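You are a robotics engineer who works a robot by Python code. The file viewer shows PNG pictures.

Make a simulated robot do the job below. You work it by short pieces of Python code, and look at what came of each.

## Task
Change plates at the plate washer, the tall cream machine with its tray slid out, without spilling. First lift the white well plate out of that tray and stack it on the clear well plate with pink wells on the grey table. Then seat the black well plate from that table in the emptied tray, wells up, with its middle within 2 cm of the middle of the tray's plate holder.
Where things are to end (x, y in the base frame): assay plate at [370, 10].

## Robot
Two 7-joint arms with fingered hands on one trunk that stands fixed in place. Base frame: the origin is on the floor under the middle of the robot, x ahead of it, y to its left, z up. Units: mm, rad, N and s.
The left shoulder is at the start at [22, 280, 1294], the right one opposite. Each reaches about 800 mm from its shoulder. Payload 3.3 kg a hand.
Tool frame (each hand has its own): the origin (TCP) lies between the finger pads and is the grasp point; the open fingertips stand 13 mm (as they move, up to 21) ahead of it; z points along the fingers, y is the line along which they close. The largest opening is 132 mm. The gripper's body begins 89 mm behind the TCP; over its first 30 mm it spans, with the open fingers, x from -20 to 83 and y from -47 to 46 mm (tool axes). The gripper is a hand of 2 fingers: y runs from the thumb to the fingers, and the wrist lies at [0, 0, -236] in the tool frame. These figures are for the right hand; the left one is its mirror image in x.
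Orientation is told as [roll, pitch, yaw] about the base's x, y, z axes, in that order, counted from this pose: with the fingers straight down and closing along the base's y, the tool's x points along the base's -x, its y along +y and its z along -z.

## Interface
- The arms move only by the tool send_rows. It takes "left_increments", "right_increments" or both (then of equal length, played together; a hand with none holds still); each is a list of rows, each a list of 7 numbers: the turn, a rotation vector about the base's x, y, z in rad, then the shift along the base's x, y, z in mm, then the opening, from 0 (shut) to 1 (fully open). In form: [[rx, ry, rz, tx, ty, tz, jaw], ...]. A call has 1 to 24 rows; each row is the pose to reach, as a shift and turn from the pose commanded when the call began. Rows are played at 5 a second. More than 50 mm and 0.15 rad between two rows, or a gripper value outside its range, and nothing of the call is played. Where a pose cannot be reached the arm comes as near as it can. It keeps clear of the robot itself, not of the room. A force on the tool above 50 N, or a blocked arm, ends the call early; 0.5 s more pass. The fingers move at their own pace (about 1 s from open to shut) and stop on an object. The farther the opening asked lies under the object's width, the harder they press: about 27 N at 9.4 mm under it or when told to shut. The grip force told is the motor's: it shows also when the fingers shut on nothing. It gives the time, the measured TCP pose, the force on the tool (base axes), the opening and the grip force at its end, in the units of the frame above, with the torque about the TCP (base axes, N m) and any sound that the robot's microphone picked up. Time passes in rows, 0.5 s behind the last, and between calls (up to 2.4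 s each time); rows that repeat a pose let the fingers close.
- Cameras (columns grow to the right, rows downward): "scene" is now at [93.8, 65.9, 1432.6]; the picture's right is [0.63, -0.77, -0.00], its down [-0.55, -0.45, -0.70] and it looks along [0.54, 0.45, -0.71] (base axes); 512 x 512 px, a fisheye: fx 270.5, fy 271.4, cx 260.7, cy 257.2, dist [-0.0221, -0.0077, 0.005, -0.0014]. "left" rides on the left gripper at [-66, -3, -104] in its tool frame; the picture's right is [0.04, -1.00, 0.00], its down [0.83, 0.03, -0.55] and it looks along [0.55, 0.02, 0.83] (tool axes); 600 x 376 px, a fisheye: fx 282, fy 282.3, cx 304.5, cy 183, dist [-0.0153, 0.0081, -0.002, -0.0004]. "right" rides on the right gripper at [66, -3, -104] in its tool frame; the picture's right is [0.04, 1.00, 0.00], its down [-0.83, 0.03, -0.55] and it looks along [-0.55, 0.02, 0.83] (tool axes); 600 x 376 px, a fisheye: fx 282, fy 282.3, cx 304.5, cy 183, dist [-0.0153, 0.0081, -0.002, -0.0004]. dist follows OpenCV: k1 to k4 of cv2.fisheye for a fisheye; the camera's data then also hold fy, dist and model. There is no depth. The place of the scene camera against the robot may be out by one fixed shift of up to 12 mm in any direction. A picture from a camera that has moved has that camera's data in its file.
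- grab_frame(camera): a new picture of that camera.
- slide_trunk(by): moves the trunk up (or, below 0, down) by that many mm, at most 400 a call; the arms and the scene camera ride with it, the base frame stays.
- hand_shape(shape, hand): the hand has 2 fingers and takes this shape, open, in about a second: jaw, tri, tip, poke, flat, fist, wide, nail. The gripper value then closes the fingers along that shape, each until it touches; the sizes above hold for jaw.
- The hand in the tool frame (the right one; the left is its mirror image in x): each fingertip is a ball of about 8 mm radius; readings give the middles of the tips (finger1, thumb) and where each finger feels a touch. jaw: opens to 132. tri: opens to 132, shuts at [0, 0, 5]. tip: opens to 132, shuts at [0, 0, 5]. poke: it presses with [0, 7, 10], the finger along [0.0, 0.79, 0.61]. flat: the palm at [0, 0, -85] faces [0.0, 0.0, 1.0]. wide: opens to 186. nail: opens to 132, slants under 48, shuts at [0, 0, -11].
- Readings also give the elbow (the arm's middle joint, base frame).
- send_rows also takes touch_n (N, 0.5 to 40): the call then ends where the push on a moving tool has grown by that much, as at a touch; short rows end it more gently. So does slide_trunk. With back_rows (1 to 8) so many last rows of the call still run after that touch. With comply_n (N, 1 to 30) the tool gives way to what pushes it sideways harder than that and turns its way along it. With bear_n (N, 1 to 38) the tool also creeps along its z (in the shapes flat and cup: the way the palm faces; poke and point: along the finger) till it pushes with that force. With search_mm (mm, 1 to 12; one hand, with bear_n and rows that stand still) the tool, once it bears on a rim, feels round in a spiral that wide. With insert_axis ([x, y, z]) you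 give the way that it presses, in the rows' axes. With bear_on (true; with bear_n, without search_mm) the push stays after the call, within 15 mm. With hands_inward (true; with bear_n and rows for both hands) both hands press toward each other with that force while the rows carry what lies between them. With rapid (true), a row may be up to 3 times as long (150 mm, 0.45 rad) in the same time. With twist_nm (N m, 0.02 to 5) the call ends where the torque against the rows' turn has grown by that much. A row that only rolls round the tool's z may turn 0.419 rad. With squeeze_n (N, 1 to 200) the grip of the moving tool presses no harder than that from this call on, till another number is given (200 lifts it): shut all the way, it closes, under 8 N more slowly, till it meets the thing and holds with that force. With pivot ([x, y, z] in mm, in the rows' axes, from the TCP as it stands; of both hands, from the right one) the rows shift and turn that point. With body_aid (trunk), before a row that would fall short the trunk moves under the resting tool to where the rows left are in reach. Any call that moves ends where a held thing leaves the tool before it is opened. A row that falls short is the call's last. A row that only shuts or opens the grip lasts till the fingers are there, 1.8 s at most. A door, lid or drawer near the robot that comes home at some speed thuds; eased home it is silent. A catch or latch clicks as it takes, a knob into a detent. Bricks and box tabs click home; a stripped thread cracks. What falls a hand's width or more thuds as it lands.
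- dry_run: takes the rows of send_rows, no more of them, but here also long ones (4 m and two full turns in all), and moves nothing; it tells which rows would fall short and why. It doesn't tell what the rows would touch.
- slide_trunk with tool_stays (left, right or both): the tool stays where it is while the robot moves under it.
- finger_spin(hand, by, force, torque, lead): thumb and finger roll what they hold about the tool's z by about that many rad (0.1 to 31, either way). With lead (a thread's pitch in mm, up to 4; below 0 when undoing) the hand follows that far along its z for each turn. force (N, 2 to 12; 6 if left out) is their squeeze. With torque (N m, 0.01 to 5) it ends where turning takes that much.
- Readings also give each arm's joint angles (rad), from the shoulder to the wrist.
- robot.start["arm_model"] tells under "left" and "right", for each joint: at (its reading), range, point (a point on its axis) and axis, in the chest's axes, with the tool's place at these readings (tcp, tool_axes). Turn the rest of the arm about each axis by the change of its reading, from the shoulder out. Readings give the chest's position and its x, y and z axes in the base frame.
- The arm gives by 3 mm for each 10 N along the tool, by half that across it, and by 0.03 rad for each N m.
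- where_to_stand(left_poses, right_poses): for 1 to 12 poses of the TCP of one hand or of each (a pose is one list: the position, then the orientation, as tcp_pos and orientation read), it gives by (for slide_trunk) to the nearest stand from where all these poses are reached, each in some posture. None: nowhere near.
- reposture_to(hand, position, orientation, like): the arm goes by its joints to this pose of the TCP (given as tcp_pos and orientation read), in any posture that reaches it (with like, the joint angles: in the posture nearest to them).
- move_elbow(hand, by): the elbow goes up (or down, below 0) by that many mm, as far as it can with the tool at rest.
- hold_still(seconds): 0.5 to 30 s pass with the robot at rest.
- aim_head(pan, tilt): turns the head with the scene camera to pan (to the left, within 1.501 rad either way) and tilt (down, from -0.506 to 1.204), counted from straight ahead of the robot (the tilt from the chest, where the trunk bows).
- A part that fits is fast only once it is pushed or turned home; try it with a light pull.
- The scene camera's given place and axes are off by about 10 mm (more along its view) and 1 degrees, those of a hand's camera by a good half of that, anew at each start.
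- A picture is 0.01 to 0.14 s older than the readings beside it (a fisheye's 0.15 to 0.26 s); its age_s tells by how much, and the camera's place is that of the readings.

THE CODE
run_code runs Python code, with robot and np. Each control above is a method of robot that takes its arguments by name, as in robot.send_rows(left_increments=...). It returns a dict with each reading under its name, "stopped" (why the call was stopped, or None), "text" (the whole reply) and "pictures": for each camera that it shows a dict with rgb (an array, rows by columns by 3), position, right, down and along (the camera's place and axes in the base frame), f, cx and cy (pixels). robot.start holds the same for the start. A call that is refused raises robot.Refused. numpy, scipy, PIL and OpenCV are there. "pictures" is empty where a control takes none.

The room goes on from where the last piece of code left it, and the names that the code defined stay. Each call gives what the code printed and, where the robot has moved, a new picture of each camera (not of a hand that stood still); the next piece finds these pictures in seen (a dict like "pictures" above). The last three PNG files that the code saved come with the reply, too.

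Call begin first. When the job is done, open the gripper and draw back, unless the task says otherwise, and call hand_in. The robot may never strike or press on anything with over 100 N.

Request:
begin()

```text
The code runs in /workdir/runs/start0.
clock: 0.0
left_tcp_pos: [265.0, 314.3, 1254.3]
left_orientation: [-0.002, 0.001, 0.002]
left_ft_force: [-0.5, -0.4, -0.5]
left_torque: [0.0, 0.02, -0.02]
left_opening: 131.9
left_gripper_force: 0.1
left_shape: jaw
left_fingertips: [[0.0, 73.2, 4.8], [0.5, -75.1, 4.8]]
left_joint angles: [-0.126, 2.501, 0.775, 2.121, -1.3, 1.005, -1.984]
left_elbow: [73.2, 437.0, 1535.4]
right_tcp_pos: [282.8, 18.0, 1158.5]
right_orientation: [-0.002, 0.003, 0.0]
right_ft_force: [-0.6, 0.4, 0.0]
right_torque: [-0.02, 0.03, 0.02]
right_opening: 131.9
right_gripper_force: 0.1
right_shape: jaw
right_fingertips: [[-0.3, 74.3, 4.8], [0.7, -73.8, 4.8]]
right_joint angles: [2.255, -0.199, -1.623, 1.574, -1.358, 0.658, 1.829]
right_elbow: [242.6, -194.3, 1467.5]
trunk travel left (down, up): [-575.0, 186.0]
chest position: [5.2, 2.6, 1292.8]
chest axes: [[1.0, 0.0004, -0.0099], [-0.0004, 1.0, -0.0017], [0.0099, 0.0017, 0.9999]]
head pan, tilt: [0.684, 0.787]
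at 0 s; pictures: scene, right, left
```

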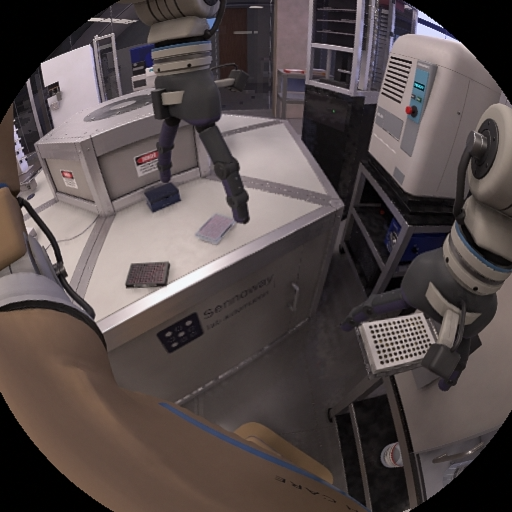

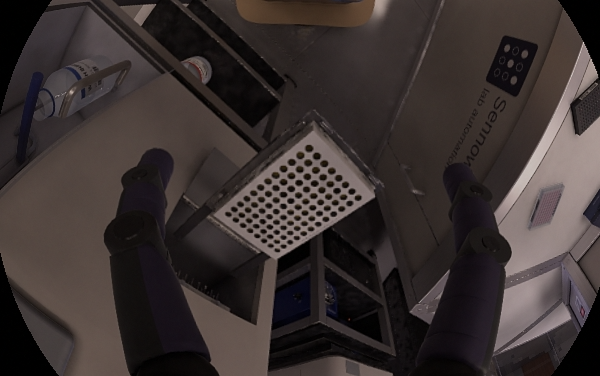

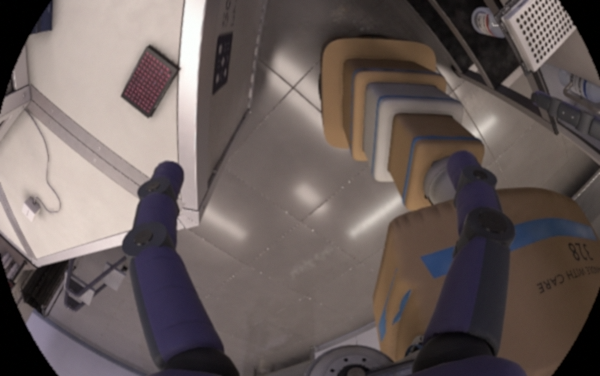

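```python
import numpy as np, cv2, json
from PIL import Image
from scipy.spatial.transform import Rotation as R
S=robot.start
print(S.keys())
for k,v in S['pictures'].items():
    print(k,{a:(b if a!='rgb' else b.shape) for a,b in v.items()})
print(S['arm_model'])
def up(p,name,box=None,s=3,gain=1.0):
    im=p['rgb']
    if box: im=im[box[1]:box[3],box[0]:box[2]]
    im=np.clip(im.astype(float)*gain,0,255).astype(np.uint8)
    im=cv2.resize(im,None,fx=s,fy=s,interpolation=cv2.INTER_CUBIC)
    Image.fromarray(im).save(name)
up(S['pictures']['scene'],'a.png',s=2.5,gain=1.2)
up(S['pictures']['right'],'b.png',s=2.5,gain=1.6)
up(S['pictures']['left'],'c.png',s=2.5)
```

```text
dict_keys(['stopped', 'text', 'clock', 'left_tcp_pos', 'left_orientation', 'left_ft_force', 'left_torque', 'left_opening', 'left_gripper_force', 'left_shape', 'left_fingertips', 'left_joint angles', 'left_elbow', 'right_tcp_pos', 'right_orientation', 'right_ft_force', 'right_torque', 'right_opening', 'right_gripper_force', 'right_shape', 'right_fingertips', 'right_joint angles', 'right_elbow', 'trunk travel left (down, up)', 'chest position', 'chest axes', 'head pan, tilt', 'pictures', 'arm_model'])
scene {'position': array([  93.8,   65.9, 1432.6]), 'right': array([ 6.329e-01, -7.742e-01, -3.000e-04]), 'down': array([-0.55  , -0.4493, -0.704 ]), 'along': array([ 0.5449,  0.4457, -0.7102]), 'f': 270.5, 'cx': 260.7, 'cy': 257.2, 'fy': 271.4, 'dist': array([-0.0221, -0.0077,  0.005 , -0.0014]), 'model': 'fisheye', 'age_s': 0.249, 'rgb': (512, 512, 3)}
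right {'position': array([ 217.6,   14.2, 1263.1]), 'right': array([-0.0417,  0.9991, -0.0013]), 'down': array([0.8329, 0.0354, 0.5523]), 'along': array([ 0.5519,  0.0219, -0.8336]), 'f': 282.0, 'cx': 304.5, 'cy': 183.0, 'fy': 282.3, 'dist': array([-0.0153,  0.0081, -0.002 , -0.0004]), 'model': 'fisheye', 'age_s': 0.24, 'rgb': (376, 600, 3)}
left {'position': array([ 329.5,  310.9, 1357.9]), 'right': array([-0.0389, -0.9992,  0.0011]), 'down': array([-0.8318,  0.033 ,  0.5541]), 'along': array([-0.5537,  0.0207, -0.8324]), 'f': 282.0, 'cx': 304.5, 'cy': 183.0, 'fy': 282.3, 'dist': array([-0.0153,  0.0081, -0.002 , -0.0004]), 'model': 'fisheye', 'age_s': 0.218, 'rgb': (376, 600, 3)}
{'left': {'at': [-0.12497, 2.50158, 0.77528, 2.1211, -1.29957, 1.00496, -1.98357], 'range': [[-1.15192, 2.96706], [-0.40143, 2.56563], [-2.56563, 2.56563], [0.03491, 2.51327], [-1.46608, 1.46608], [-2.00713, 2.00713], [-3.00197, 3.00197]], 'point': [[16.6, 212.0, 1.3], [16.6, 278.0, 1.4], [25.2, 330.1, 71.0], [66.7, 435.6, 242.8], [198.4, 285.2, 239.4], [253.5, 309.3, 202.2], [254.2, 309.4, 147.2]], 'axis': [[0.0, -1.0, -0.0017], [0.9925, 0.0002, -0.1221], [-0.0979, -0.5958, -0.7971], [0.6426, 0.5738, -0.5078], [-0.4809, -0.214, -0.8503], [-0.4026, 0.9154, -0.0027], [-0.0117, -0.0022, 0.9999]], 'slides': [False, False, False, False, False, False, False], 'tcp': [256.3, 309.8, -34.2], 'tool_axes': [[-0.9999, -0.0015, -0.0117], [-0.0015, 1.0, 0.0022], [0.0117, 0.0022, -0.9999]]}, 'right': {'at': [2.25462, -0.19897, -1.62333, 1.57481, -1.35734, 0.65816, 1.82823], 'range': [[-1.15192, 2.96706], [-0.40143, 2.56563], [-2.56563, 2.56563], [0.03491, 2.51327], [-1.46608, 1.46608], [-2.00713, 2.00713], [-3.00197, 3.00197]], 'point': [[16.6, -216.3, 0.6], [16.6, -282.4, 0.5], [82.9, -265.2, 54.8], [234.1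, -197.4, 176.8], [231.3, 2.0, 161.4], [273.8, 13.2, 105.9], [274.4, 13.3, 50.9]], 'axis': [[0.0, -1.0, -0.0017], [0.6337, 0.0013, -0.7736], [0.7583, 0.1966, 0.6216], [-0.6409, 0.0502, 0.766], [0.7578, 0.2005, 0.6209], [-0.2554, 0.9668, -0.0006], [0.0115, 0.0025, -0.9999]], 'slides': [False, False, False, False, False, False, False], 'tcp': [276.5, 13.8, -130.4], 'tool_axes': [[-0.9999, -0.0008, -0.0115], [-0.0008, 1.0, 0.0025], [0.0115, 0.0025, -0.9999]]}}
at 0 s; pictures: a.png, b.png, c.png
```

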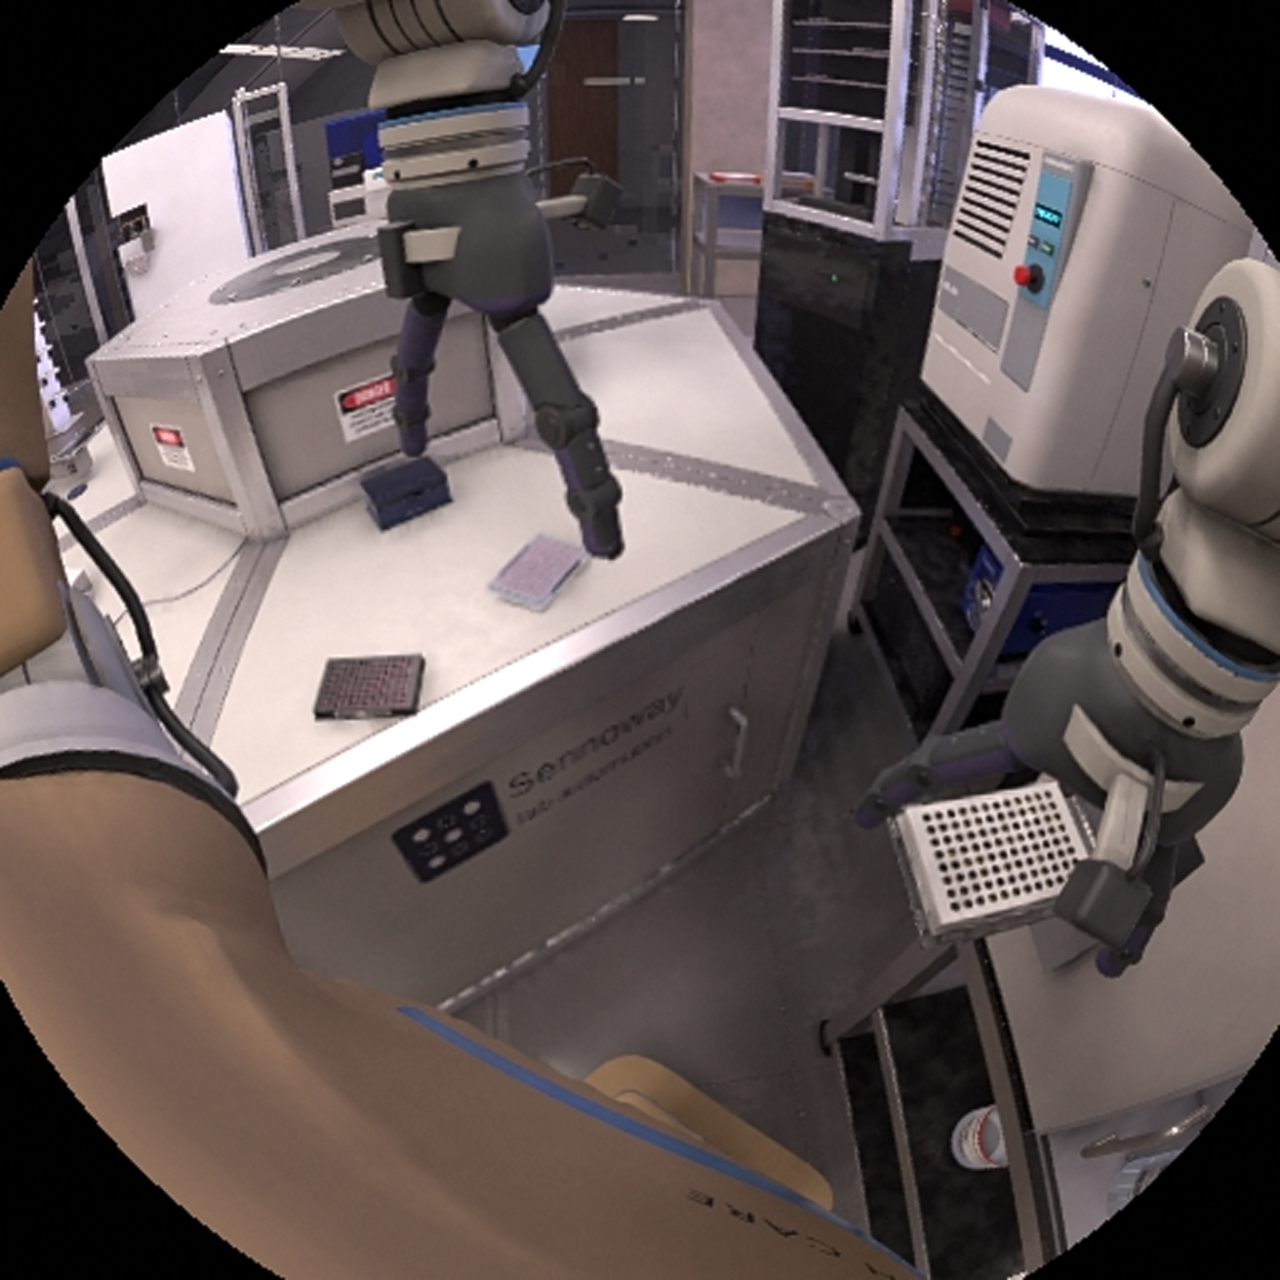

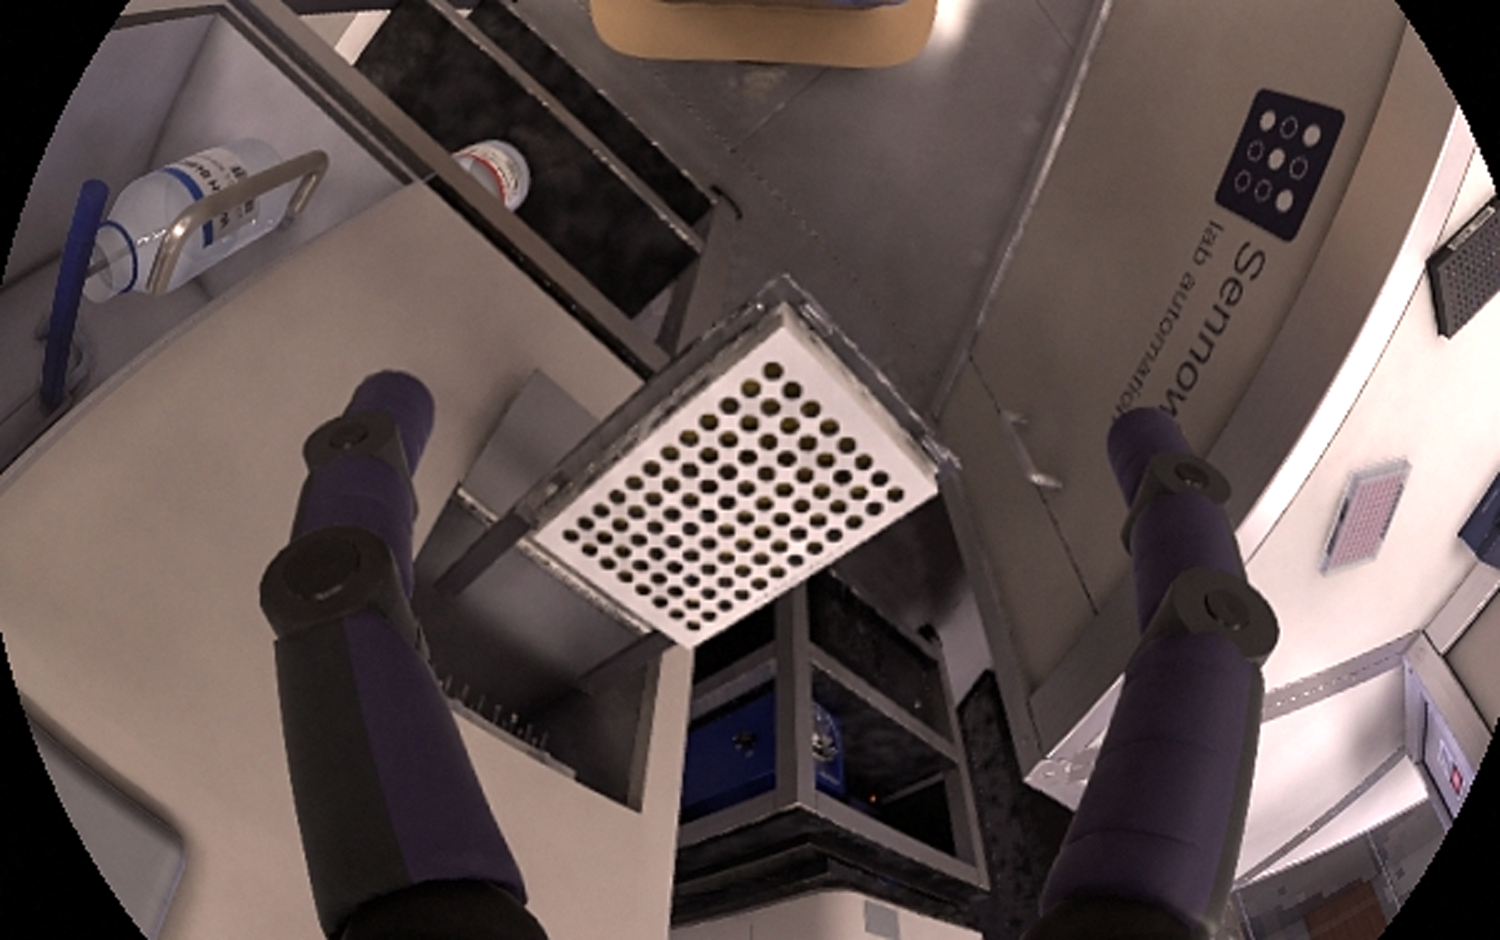

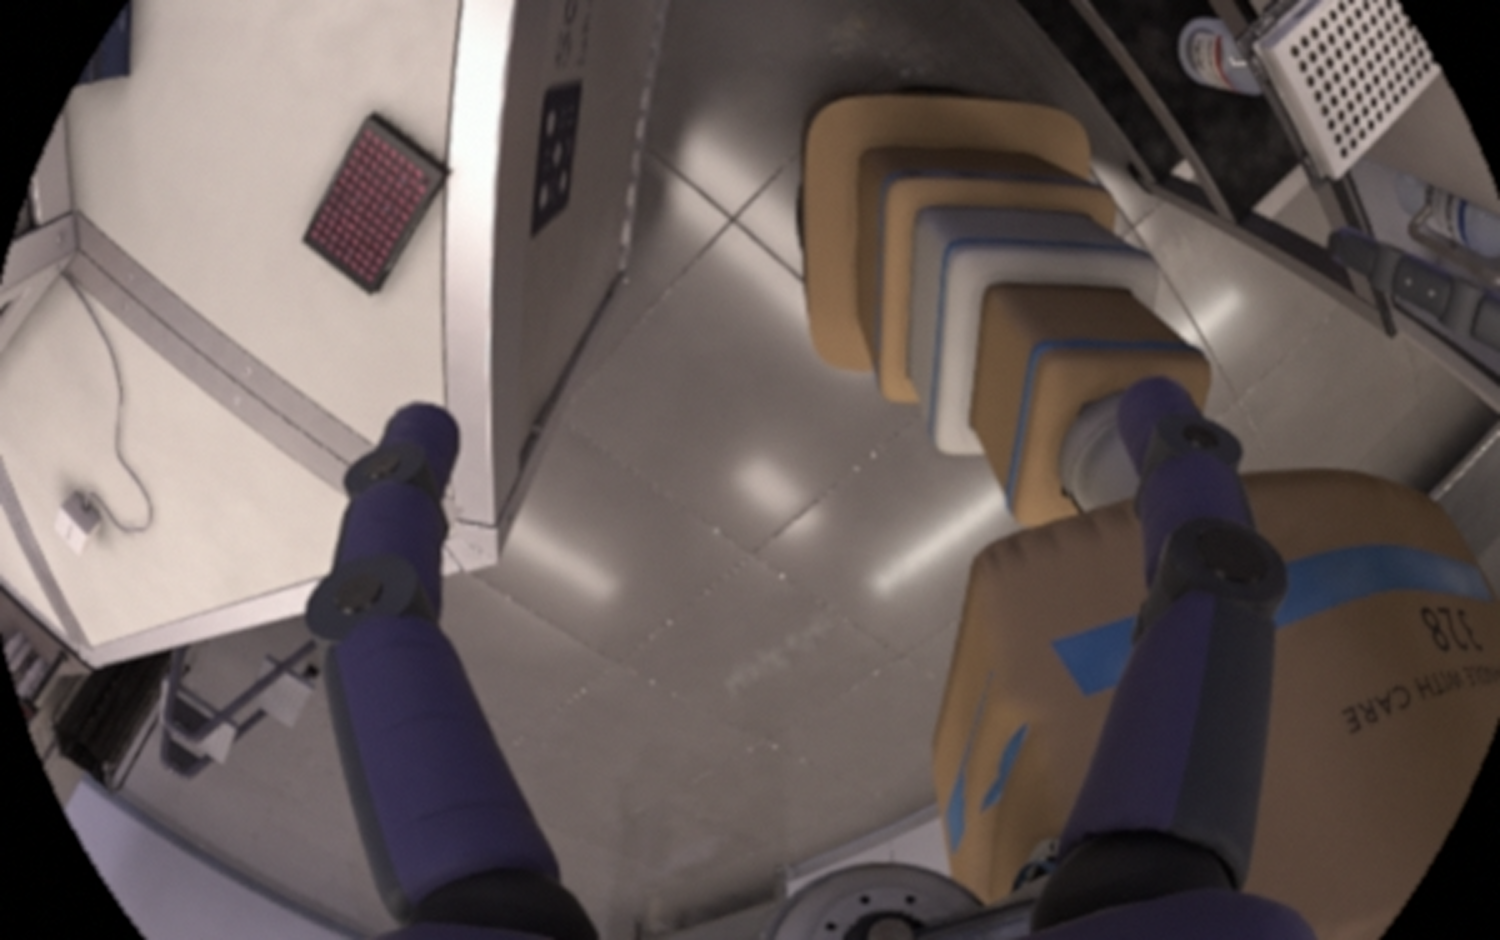

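```python
from scipy.optimize import least_squares
def KD(p):
    return np.array([[p['f'],0,p['cx']],[0,p['fy'],p['cy']],[0,0,1.]]),np.array(p['dist'],float).reshape(4,1)
def camR(p):
    M=np.stack([p['right'],p['down'],p['along']],1)
    u,s,vt=np.linalg.svd(M); return u@vt
def rayc(p,uv):
    uv=np.atleast_2d(np.array(uv,float))
    x=(uv[:,0]-p['cx'])/p['f']; y=(uv[:,1]-p['cy'])/p['fy']
    td=np.hypot(x,y); k=p['dist']; t=td.copy()
    for i in range(20):
        f=t*(1+k[0]*t**2+k[1]*t**4+k[2]*t**6+k[3]*t**8)-td
        df=1+3*k[0]*t**2+5*k[1]*t**4+7*k[2]*t**6+9*k[3]*t**8
        t=t-f/df
    s=np.sin(t)/np.maximum(td,1e-9)
    return np.stack([x*s,y*s,np.cos(t)],1)
def ray(p,uv): return rayc(p,uv)@camR(p).T
def projc(p,c):
    r=np.hypot(c[:,0],c[:,1]); t=np.arctan2(r,c[:,2]); k=p['dist']
    td=t*(1+k[0]*t**2+k[1]*t**4+k[2]*t**6+k[3]*t**8)
    s=td/np.maximum(r,1e-9)
    return np.stack([p['cx']+p['f']*c[:,0]*s,p['cy']+p['fy']*c[:,1]*s],1)
def proj(p,X):
    X=np.atleast_2d(np.array(X,float))
    return projc(p,(X-p['position'])@camR(p))
def onz(p,uv,z):
    d=ray(p,uv); t=(z-p['position'][2])/d[:,2]
    return p['position']+d*t[:,None]
def tri(obs):
    A=np.zeros((3,3));b=np.zeros(3)
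    for p,uv in obs:
        d=ray(p,uv)[0]; M=np.eye(3)-np.outer(d,d); A+=M; b+=M@p['position']
    X=np.linalg.solve(A,b)
    return X,[float(np.linalg.norm(np.cross(X-p['position'],ray(p,uv)[0]))) for p,uv in obs]
np.set_printoptions(precision=2,suppress=True,linewidth=160)
P=S['pictures']
def u(x,y,s=2.5,o=(0,0)): return ((x+0.5)/s-0.5+o[0],(y+0.5)/s-0.5+o[1])
print('white wells')
print(tri([(P['scene'],u(954,907)),(P['right'],u(772,370)),(P['left'],u(1340,153))]))
print(tri([(P['scene'],u(928,816)),(P['right'],u(895,494)),(P['left'],u(1295,50))]))
print(tri([(P['scene'],u(1044,793)),(P['right'],u(694,626))]))
print('black')
for a,b in [((326,660),(305,238)),((423,655),(374,114)),((415,708),(449,170)),((314,714),(375,293))]:
    print(tri([(P['scene'],u(*a)),(P['left'],u(*b))]))
print('clear')
print(tri([(P['scene'],u(540,570)),(P['right'],u(1368,517))]))
```

```text
white wells
(array([ 312.29,   17.62, 1071.38]), [4.932849679365097, 3.314980970869735, 2.1410911545706655])
(array([ 357.05,   61.44, 1074.38]), [5.381787145683958, 3.639934280987435, 1.997521534456495])
(array([ 409.63,   -5.17, 1089.93]), [3.6188339934349707, 3.6188339934349183])
black
(array([237.65, 663.64, 908.32]), [6.6793637400468215, 6.679363740047018])
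(array([318.65, 573.44, 914.19]), [3.2840108333239706, 3.2840108333239284])
(array([268.35, 526.02, 906.48]), [2.8230823824133098, 2.823082382413466])
(array([184.1 , 612.78, 901.77]), [4.483998063310634, 4.483998063310821])
clear
(array([508.71, 592.2 , 896.89]), [5.895054611542061, 5.895054611542021])
at 0 s; pictures: none, as the robot has not moved
```

```python
r=robot.aim_head(pan=-0.4,tilt=0.5)
print(r['text'])
p1=robot.grab_frame(camera='scene')['pictures']['scene']
up(p1,'a.png',s=2.5,gain=1.2)
r=robot.aim_head(pan=-1.1,tilt=0.6)
p2=robot.grab_frame(camera='scene')['pictures']['scene']
up(p2,'b.png',s=2.5,gain=1.2)
r=robot.aim_head(pan=0.0,tilt=0.8)
p3=robot.grab_frame(camera='scene')['pictures']['scene']
up(p3,'c.png',s=2.5,gain=1.2)
```

```text
clock: 1.7
left_tcp_pos: [265.0, 314.3, 1253.8]
left_orientation: [-0.002, 0.002, 0.002]
left_ft_force: [0.0, -0.3, 0.3]
left_torque: [-0.01, 0.01, 0.04]
left_opening: 131.9
left_gripper_force: 0.1
left_shape: jaw
left_fingertips: [[0.0, 73.2, 4.8], [0.5, -75.1, 4.8]]
left_joint angles: [-0.126, 2.499, 0.775, 2.122, -1.299, 1.005, -1.984]
left_elbow: [73.5, 441.4, 1534.6]
right_tcp_pos: [282.6, 18.0, 1158.4]
right_orientation: [-0.002, 0.003, -0.001]
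right_ft_force: [-0.6, -0.7, 0.1]
right_torque: [0.0, -0.01, 0.02]
right_opening: 131.9
right_gripper_force: 0.0
right_shape: jaw
right_fingertips: [[-0.3, 74.3, 4.8], [0.7, -73.8, 4.8]]
right_joint angles: [2.255, -0.201, -1.625, 1.573, -1.358, 0.66, 1.827]
right_elbow: [239.0, -196.7, 1468.0]
trunk travel left (down, up): [-575.0, 186.0]
chest position: [5.2, 2.5, 1292.8]
chest axes: [[1.0, 0.0, -0.01], [0.0, 1.0, -0.0016], [0.01, 0.0016, 0.9999]]
head pan, tilt: [-0.4, 0.497]
at 5 s; pictures: scene, a.png, b.png, c.png
```

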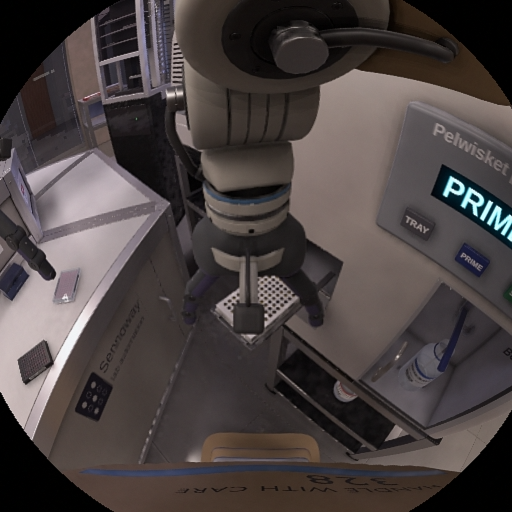

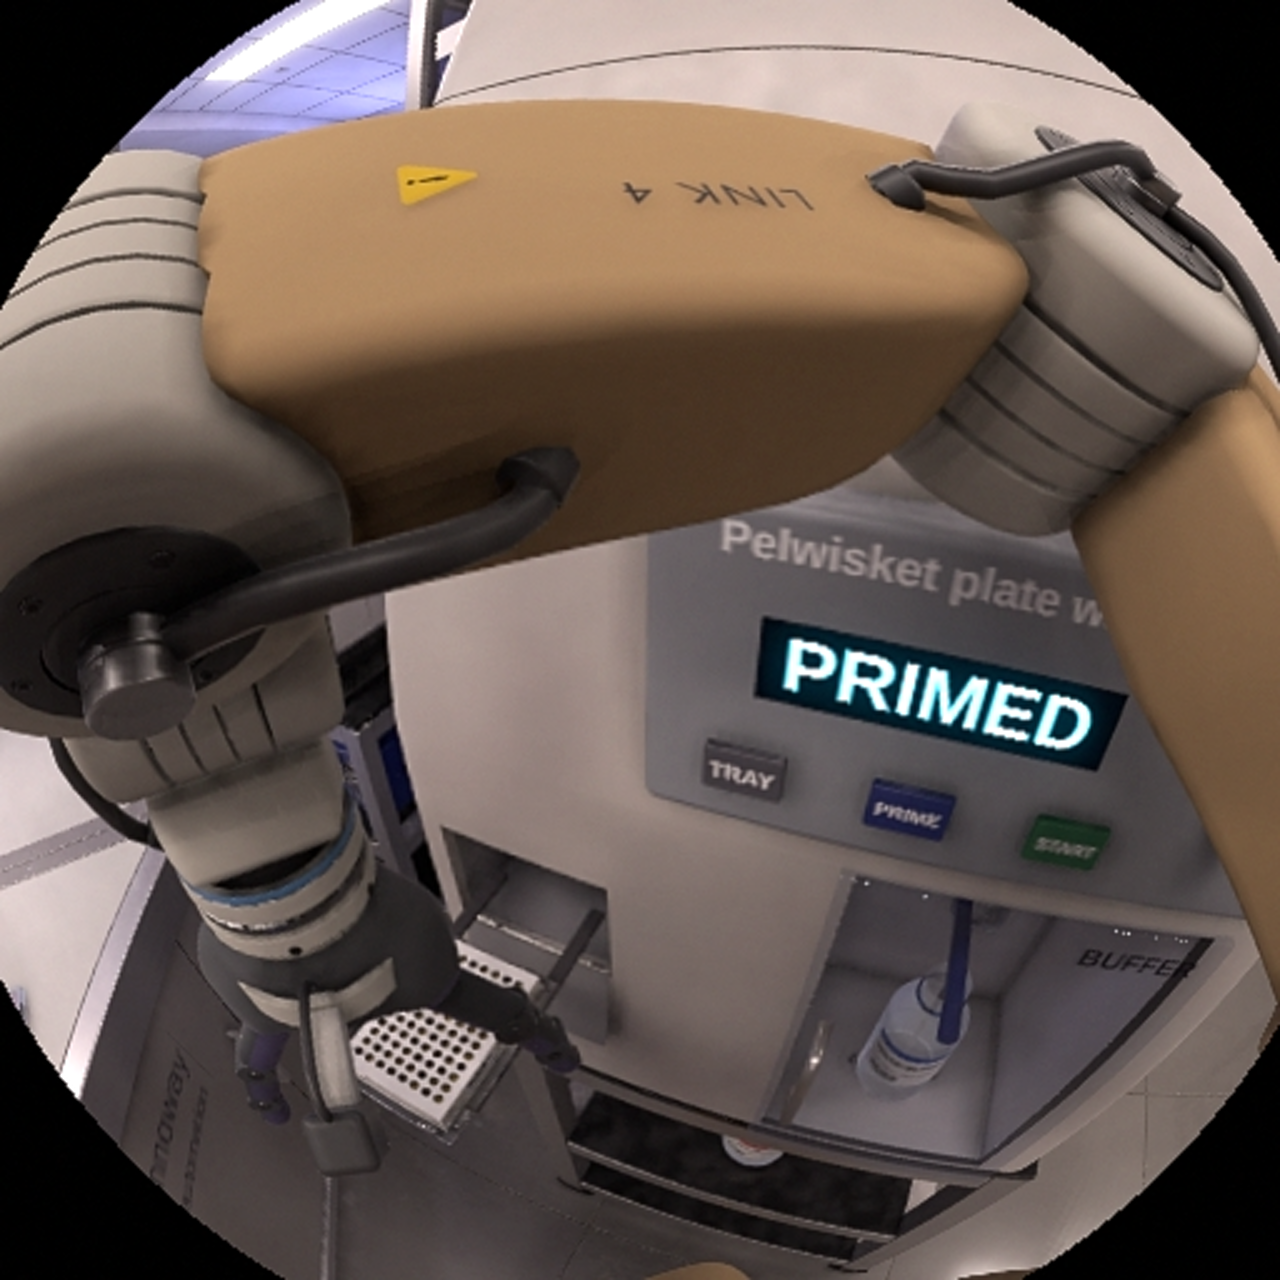

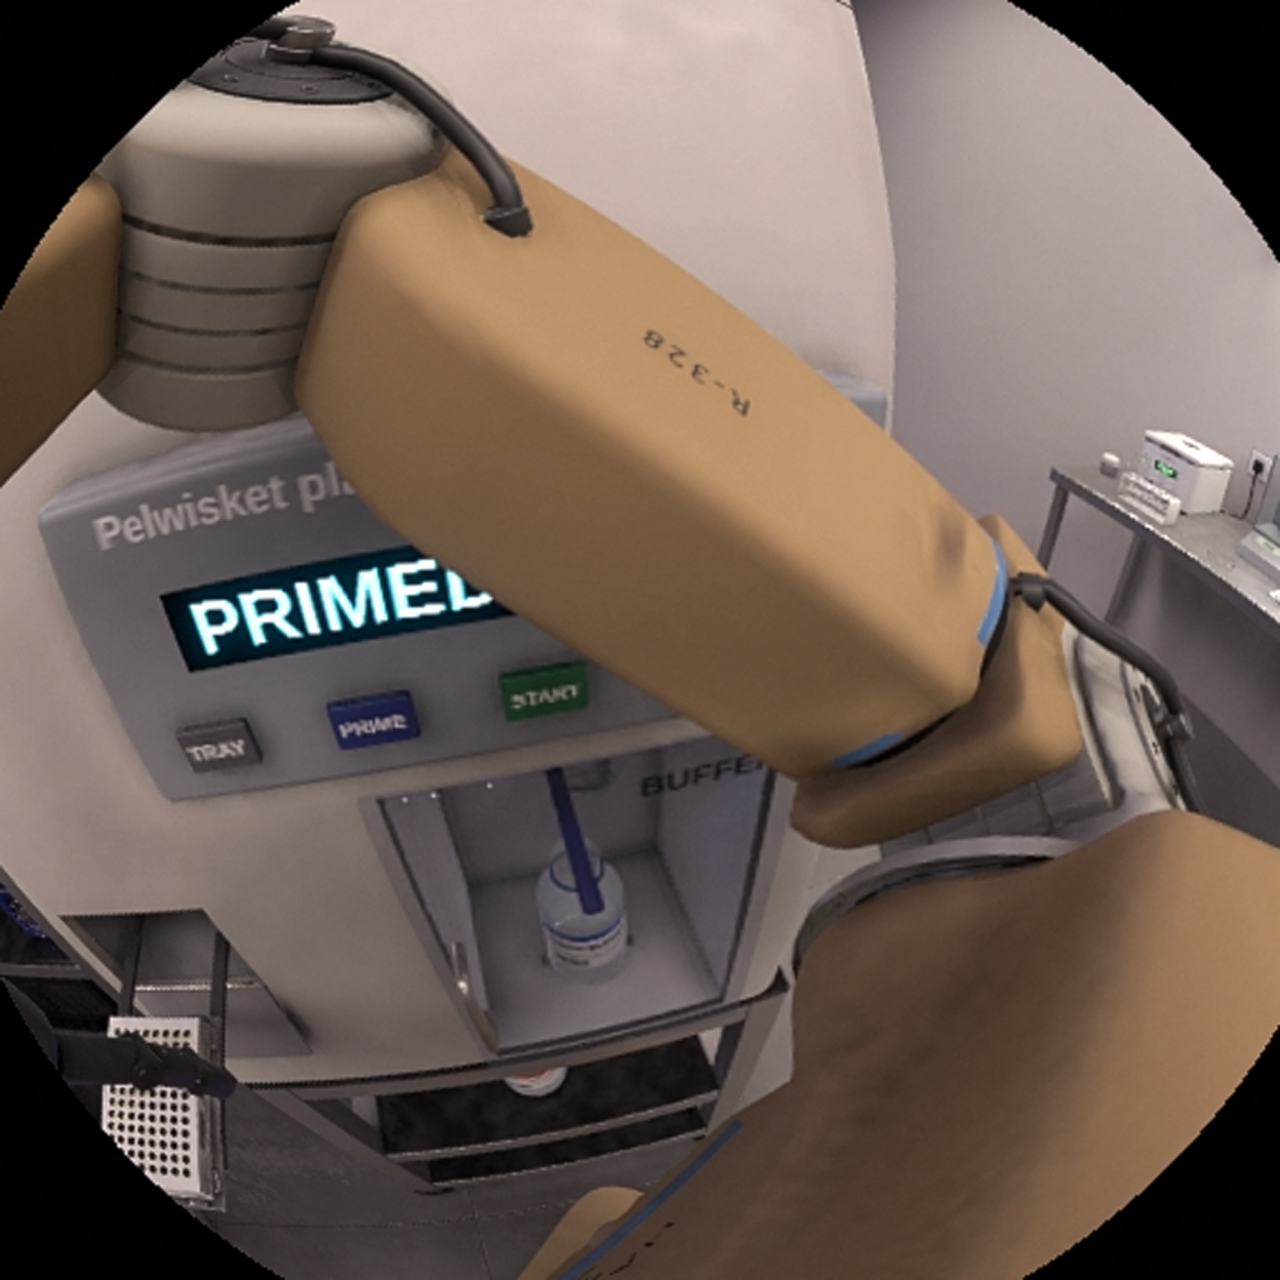

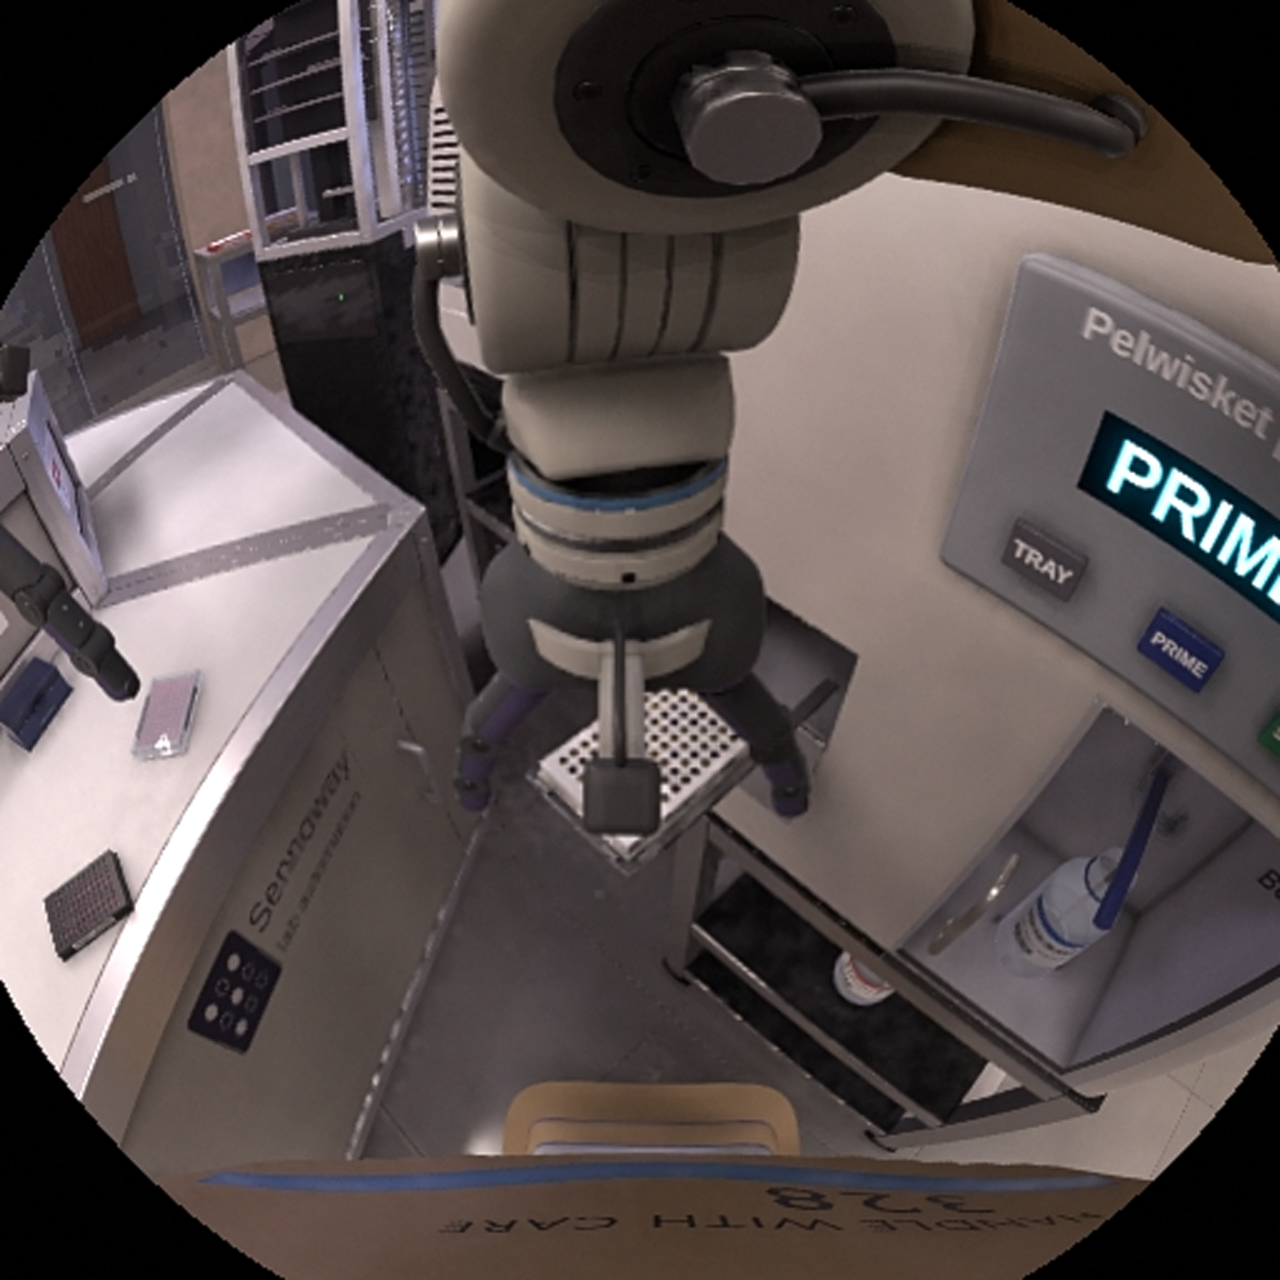

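```python
for p in (p1,p2,p3): print(p['position'])
print('TRAY',tri([(p1,u(741,775)),(p2,u(216,751)),(p3,u(1043,562))]))
print('PRIME',tri([(p1,u(907,815)),(p2,u(373,723)),(p3,u(1179,653))]))
print('START',tri([(p1,u(1065,848)),(p2,u(546,694))]))
print('opening top right',tri([(p1,u(608,890)),(p2,u(204,910)),(p3,u(857,657))]))
print('opening top left',tri([(p1,u(442,828)),(p2,u(60,916)),(P['right'],u(641,812))]))
print('flap corner',tri([(p1,u(607,1043)),(p2,u(312,1054)),(P['right'],u(535,369))]))
print('door bl',tri([(p1,u(762,1120)),(p2,u(497,1052)),(p3,u(898,950)),(P['right'],u(437,176))]))
print('door tl',tri([(p1,u(843,872)),(p2,u(358,799)),(p3,u(1101,697))]))
# well grid fit
def wells(): 
    return np.array([[ (i-5.5)*9,(j-3.5)*9,0] for i in range(12) for j in range(8)])
def plate_pts(par,L):
    c,s=np.cos(par[3]),np.sin(par[3])
    return np.array(par[:3])+L@np.array([[c,s,0],[-s,c,0],[0,0,1]])
def fit_corners(p,uvs,L,x0):
    f=lambda par:(proj(p,plate_pts(par,np.array(L,float)))-np.array(uvs)).ravel()
    r=least_squares(f,x0); return r.x,np.abs(r.fun).max()
Lc=[[-49.5,-31.5,0],[-49.5,31.5,0],[49.5,31.5,0],[49.5,-31.5,0]]
print(fit_corners(P['right'],[u(772,370),u(895,494),u(694,626),u(570,535)],Lc,[360,5,1075,-0.8]))
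```

```text
[ 122.   -42.2 1464. ]
[  66.2  -96.4 1452.5]
[ 115.7    2.3 1431.5]
TRAY (array([ 321.1 , -169.54, 1270.49]), [0.33721075947559626, 0.2989612701890344, 0.6261466102546231])
PRIME (array([ 269.24, -226.6 , 1266.63]), [1.2622952944207493, 0.6520964745396757, 0.8851377212190426])
START (array([ 212.54, -281.52, 1265.53]), [1.0011571693107502, 1.0011571693109032])
opening top right (array([ 395.89, -127.24, 1129.68]), [0.508078976142957, 0.6690157229937373, 0.8484983148435429])
opening top left (array([ 516.6 ,  -31.45, 1108.99]), [3.366931314923486, 1.7739592841653693, 2.1805694173963923])
flap corner (array([ 403.63, -115.57,  901.78]), [3.477112870911127, 3.1233022984851164, 4.288019171601278])
door bl (array([ 317.36, -248.  ,  756.34]), [2.846627702440048, 8.320177964480193, 10.314931025216099, 18.5210190082951])
door tl (array([ 286.22, -214.01, 1219.13]), [1.059673152690634, 0.9517264011680131, 0.13079721797302296])
(array([ 370.13,    8.06, 1070.08,   -0.79]), np.float64(0.46845565819427293))
at 5 s; pictures: none, as the robot has not moved
```

```python
def avg(cam,n=4):
    ps=[robot.grab_frame(camera=cam)['pictures'][cam] for i in range(n)]
    p=dict(ps[-1]); p['rgb']=np.mean([q['rgb'].astype(float) for q in ps],0).round().astype(np.uint8); return p
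pr0=avg('right')
up(pr0,'a.png',box=(160,90,410,290),s=6,gain=1.8)
up(p1,'b.png',box=(120,320,260,480),s=7,gain=1.6)
up(P['scene'],'c.png',box=(340,290,460,400),s=9,gain=1.5)
```

```text
at 5 s; pictures: a.png, b.png, c.png
```

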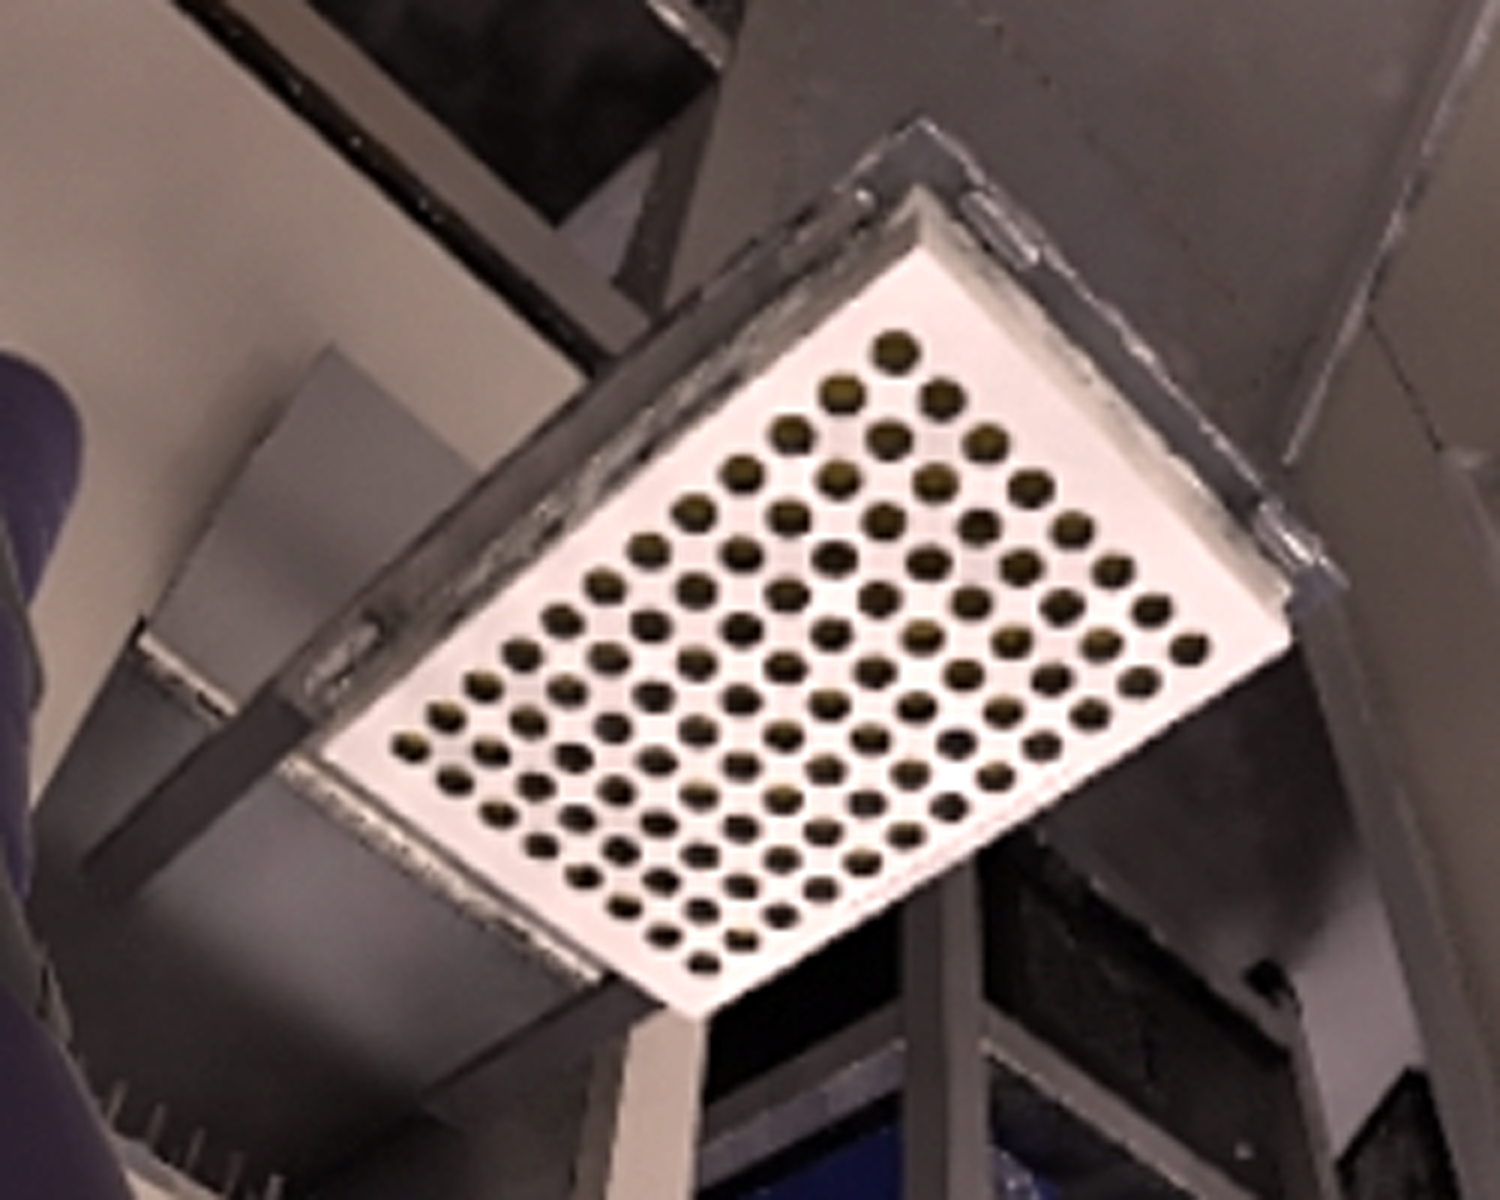

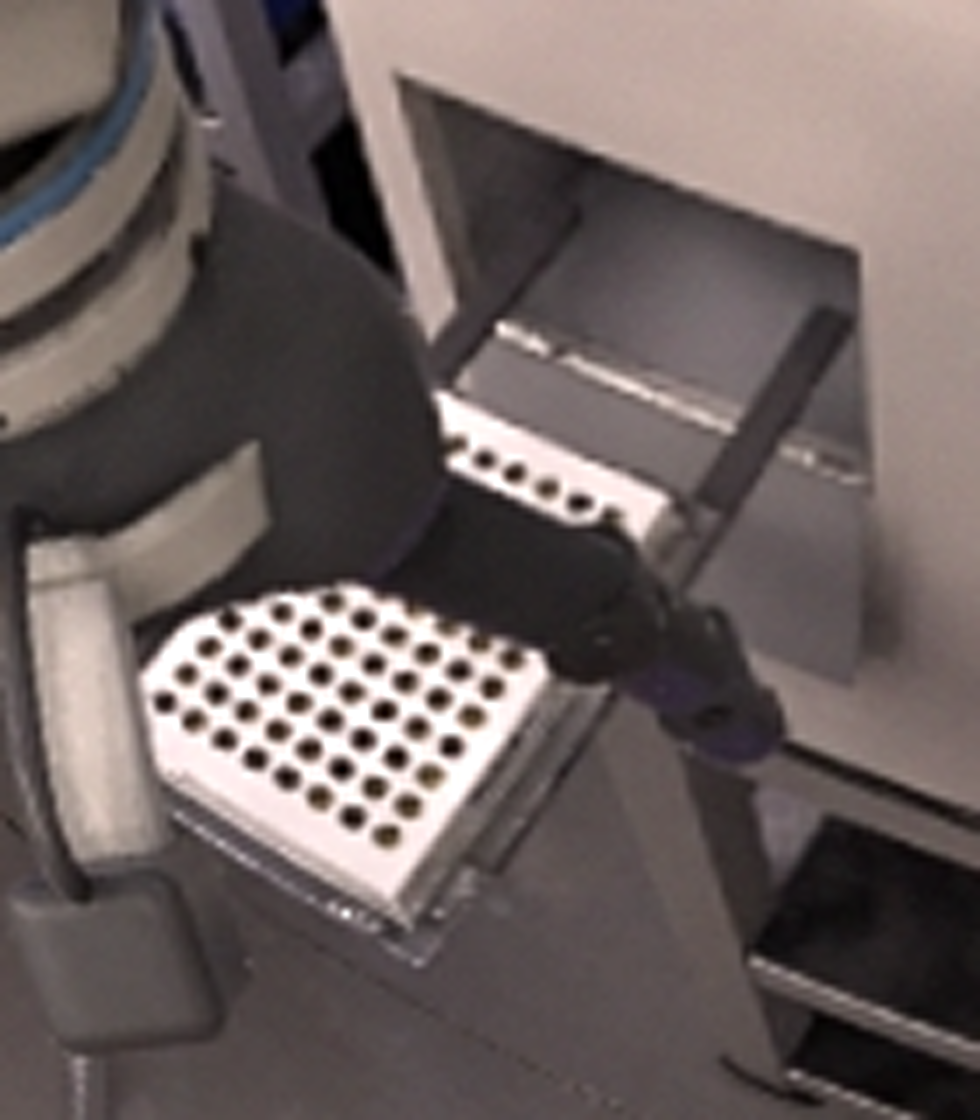

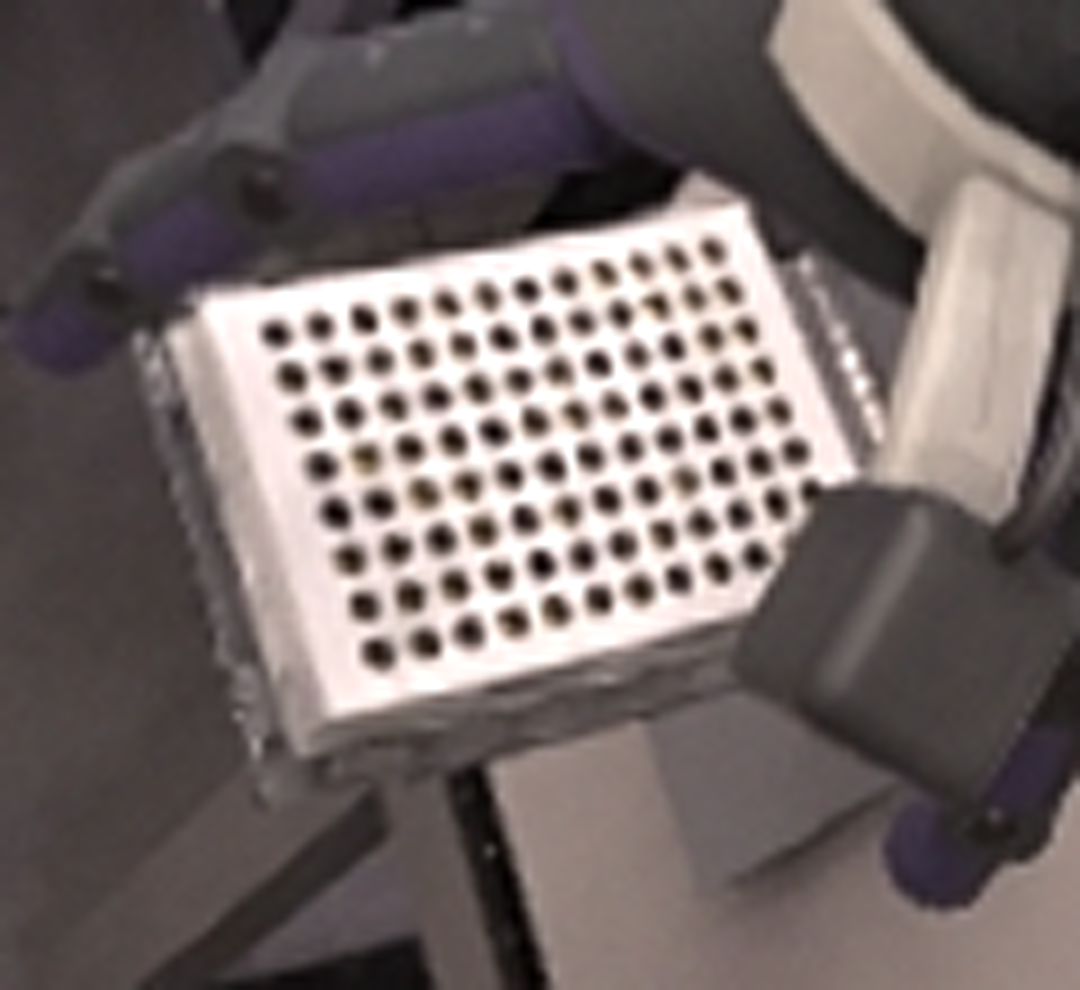

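```python
AM=S['arm_model']
R0=np.diag([-1.,1,-1])
def ori2R(o): return R.from_euler('xyz',o).as_matrix()@R0
def R2ori(M): return R.from_matrix(M@R0.T).as_euler('xyz')
st=robot.hold_still(seconds=0.5)
def show(r,h='left'):
    print('t',r['clock'],'stop',r['stopped'],h,np.array(r[h+'_tcp_pos']),np.round(r[h+'_orientation'],3).tolist(),'F',r[h+'_ft_force'],'T',r[h+'_torque'],'open',r[h+'_opening'],'grip',r[h+'_gripper_force'],'\n   q',r[h+'_joint angles'],'elbow',r[h+'_elbow'],'chest',r['chest position'])
show(st,'left');show(st,'right')
def fk(h,q,chest=None):
    m=AM[h]; Rm=np.eye(3); t=np.zeros(3); pts=[]; axs=[]
    for i in range(7):
        p=np.array(m['point'][i]); a=np.array(m['axis'][i]); a=a/np.linalg.norm(a)
        pts.append(Rm@p+t); axs.append(Rm@a)
        Ri=R.from_rotvec(a*(q[i]-m['at'][i])).as_matrix()
        t=t+Rm@(p-Ri@p); Rm=Rm@Ri
    pts.append(Rm@np.array(m['tcp'])+t)
    c=np.array(chest if chest is not None else st['chest position']); C=np.array(st['chest axes']).T
    return np.array(pts)@C.T+c, C@Rm@np.array(m['tool_axes']).T, np.array(axs)@C.T
for h in ('left','right'):
    pts,M,axs=fk(h,st[h+'_joint angles']); print(pts,R2ori(M))
nW=np.array([-0.7071,0.7071,0]); sW=np.array([0.7071,0.7071,0])
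def onplane(p,uv,n,d):
    r=ray(p,uv); t=(d-p['position']@n)/(r@n); return p['position']+r*t[:,None]
for nm,p,uv in [('right edge',p2,u(890,280)),('panel tl',p2,u(45,505)),('panel bl',p2,u(172,800)),('left edge',p1,u(388,620)),('left edge top',p1,u(455,50))]:
    X=onplane(p,uv,nW,-365)[0]; print(nm,X,X@sW)
print('panel tl',tri([(p2,u(42,510)),(p3,u(1022,258))]), 'bl',tri([(p2,u(172,800)),(p3,u(943,558)),(p1,u(648,792))]))
for yaw in (2.356,-0.785):
    print(robot.where_to_stand(left_poses=[[370,10,1070,0,0,yaw],[370,10,1150,0,0,yaw],[509,592,915,0,0,yaw],[509,592,1100,0,0,yaw],[250,595,900,0,0,yaw]])['text'])
```

```text
t 5.4 stop None left [ 265.1  314.2 1254.5] [-0.002, 0.002, 0.002] F [0.7, -0.1, -0.4] T [0.0, 0.01, -0.01] open 131.9 grip 0.1 
   q [-0.126, 2.501, 0.775, 2.119, -1.3, 1.007, -1.984] elbow [74.5, 439.7, 1538.2] chest [5.2, 2.5, 1292.8]
t 5.4 stop None right [ 282.6   18.  1158.4] [-0.002, 0.003, 0.0] F [-0.3, -0.1, 0.0] T [0.03, 0.0, 0.0] open 131.9 grip 0.0 
   q [2.255, -0.201, -1.625, 1.573, -1.358, 0.66, 1.827] elbow [239.0, -196.7, 1468.0] chest [5.2, 2.5, 1292.8]
[[  21.81  214.5  1293.57]
 [  21.81  280.5  1293.56]
 [  31.18  332.76 1362.94]
 [  74.57  438.66 1534.02]
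 [ 206.44  288.43 1529.84]
 [ 261.13  312.5  1492.01]
 [ 261.17  312.37 1437.01]
 [ 261.1   312.01 1255.6 ]] [-0.  0.  0.]
[[  21.81 -213.8  1293.6 ]
 [  21.8  -279.9  1293.61]
 [  88.6  -262.43 1347.22]
 [ 240.9  -194.03 1467.51]
 [ 238.12    5.32 1451.52]
 [ 280.13   16.27 1395.6 ]
 [ 280.14   16.14 1340.6 ]
 [ 280.27   15.9  1159.3 ]] [-0. -0.  0.]
right edge [ 107.9  -408.29 1441.77] -212.40893405541752
panel tl [ 368.3  -147.89 1394.33] 155.84991192031535
panel bl [ 369.74 -146.45 1229.09] 157.88813121428805
left edge [ 486.04  -30.15 1298.69] 322.36178172411365
left edge top [ 437.46  -78.73 1599.75] 253.65353431870417
panel tl (array([ 371.82, -146.53, 1391.32]), [1.0420891730082078, 1.042089173008605]) bl (array([ 368.68, -145.53, 1231.24]), [1.2750757956234262, 1.7270179247627626, 1.353955829138579])
by: None
by: None
at 5 s; pictures: scene
```

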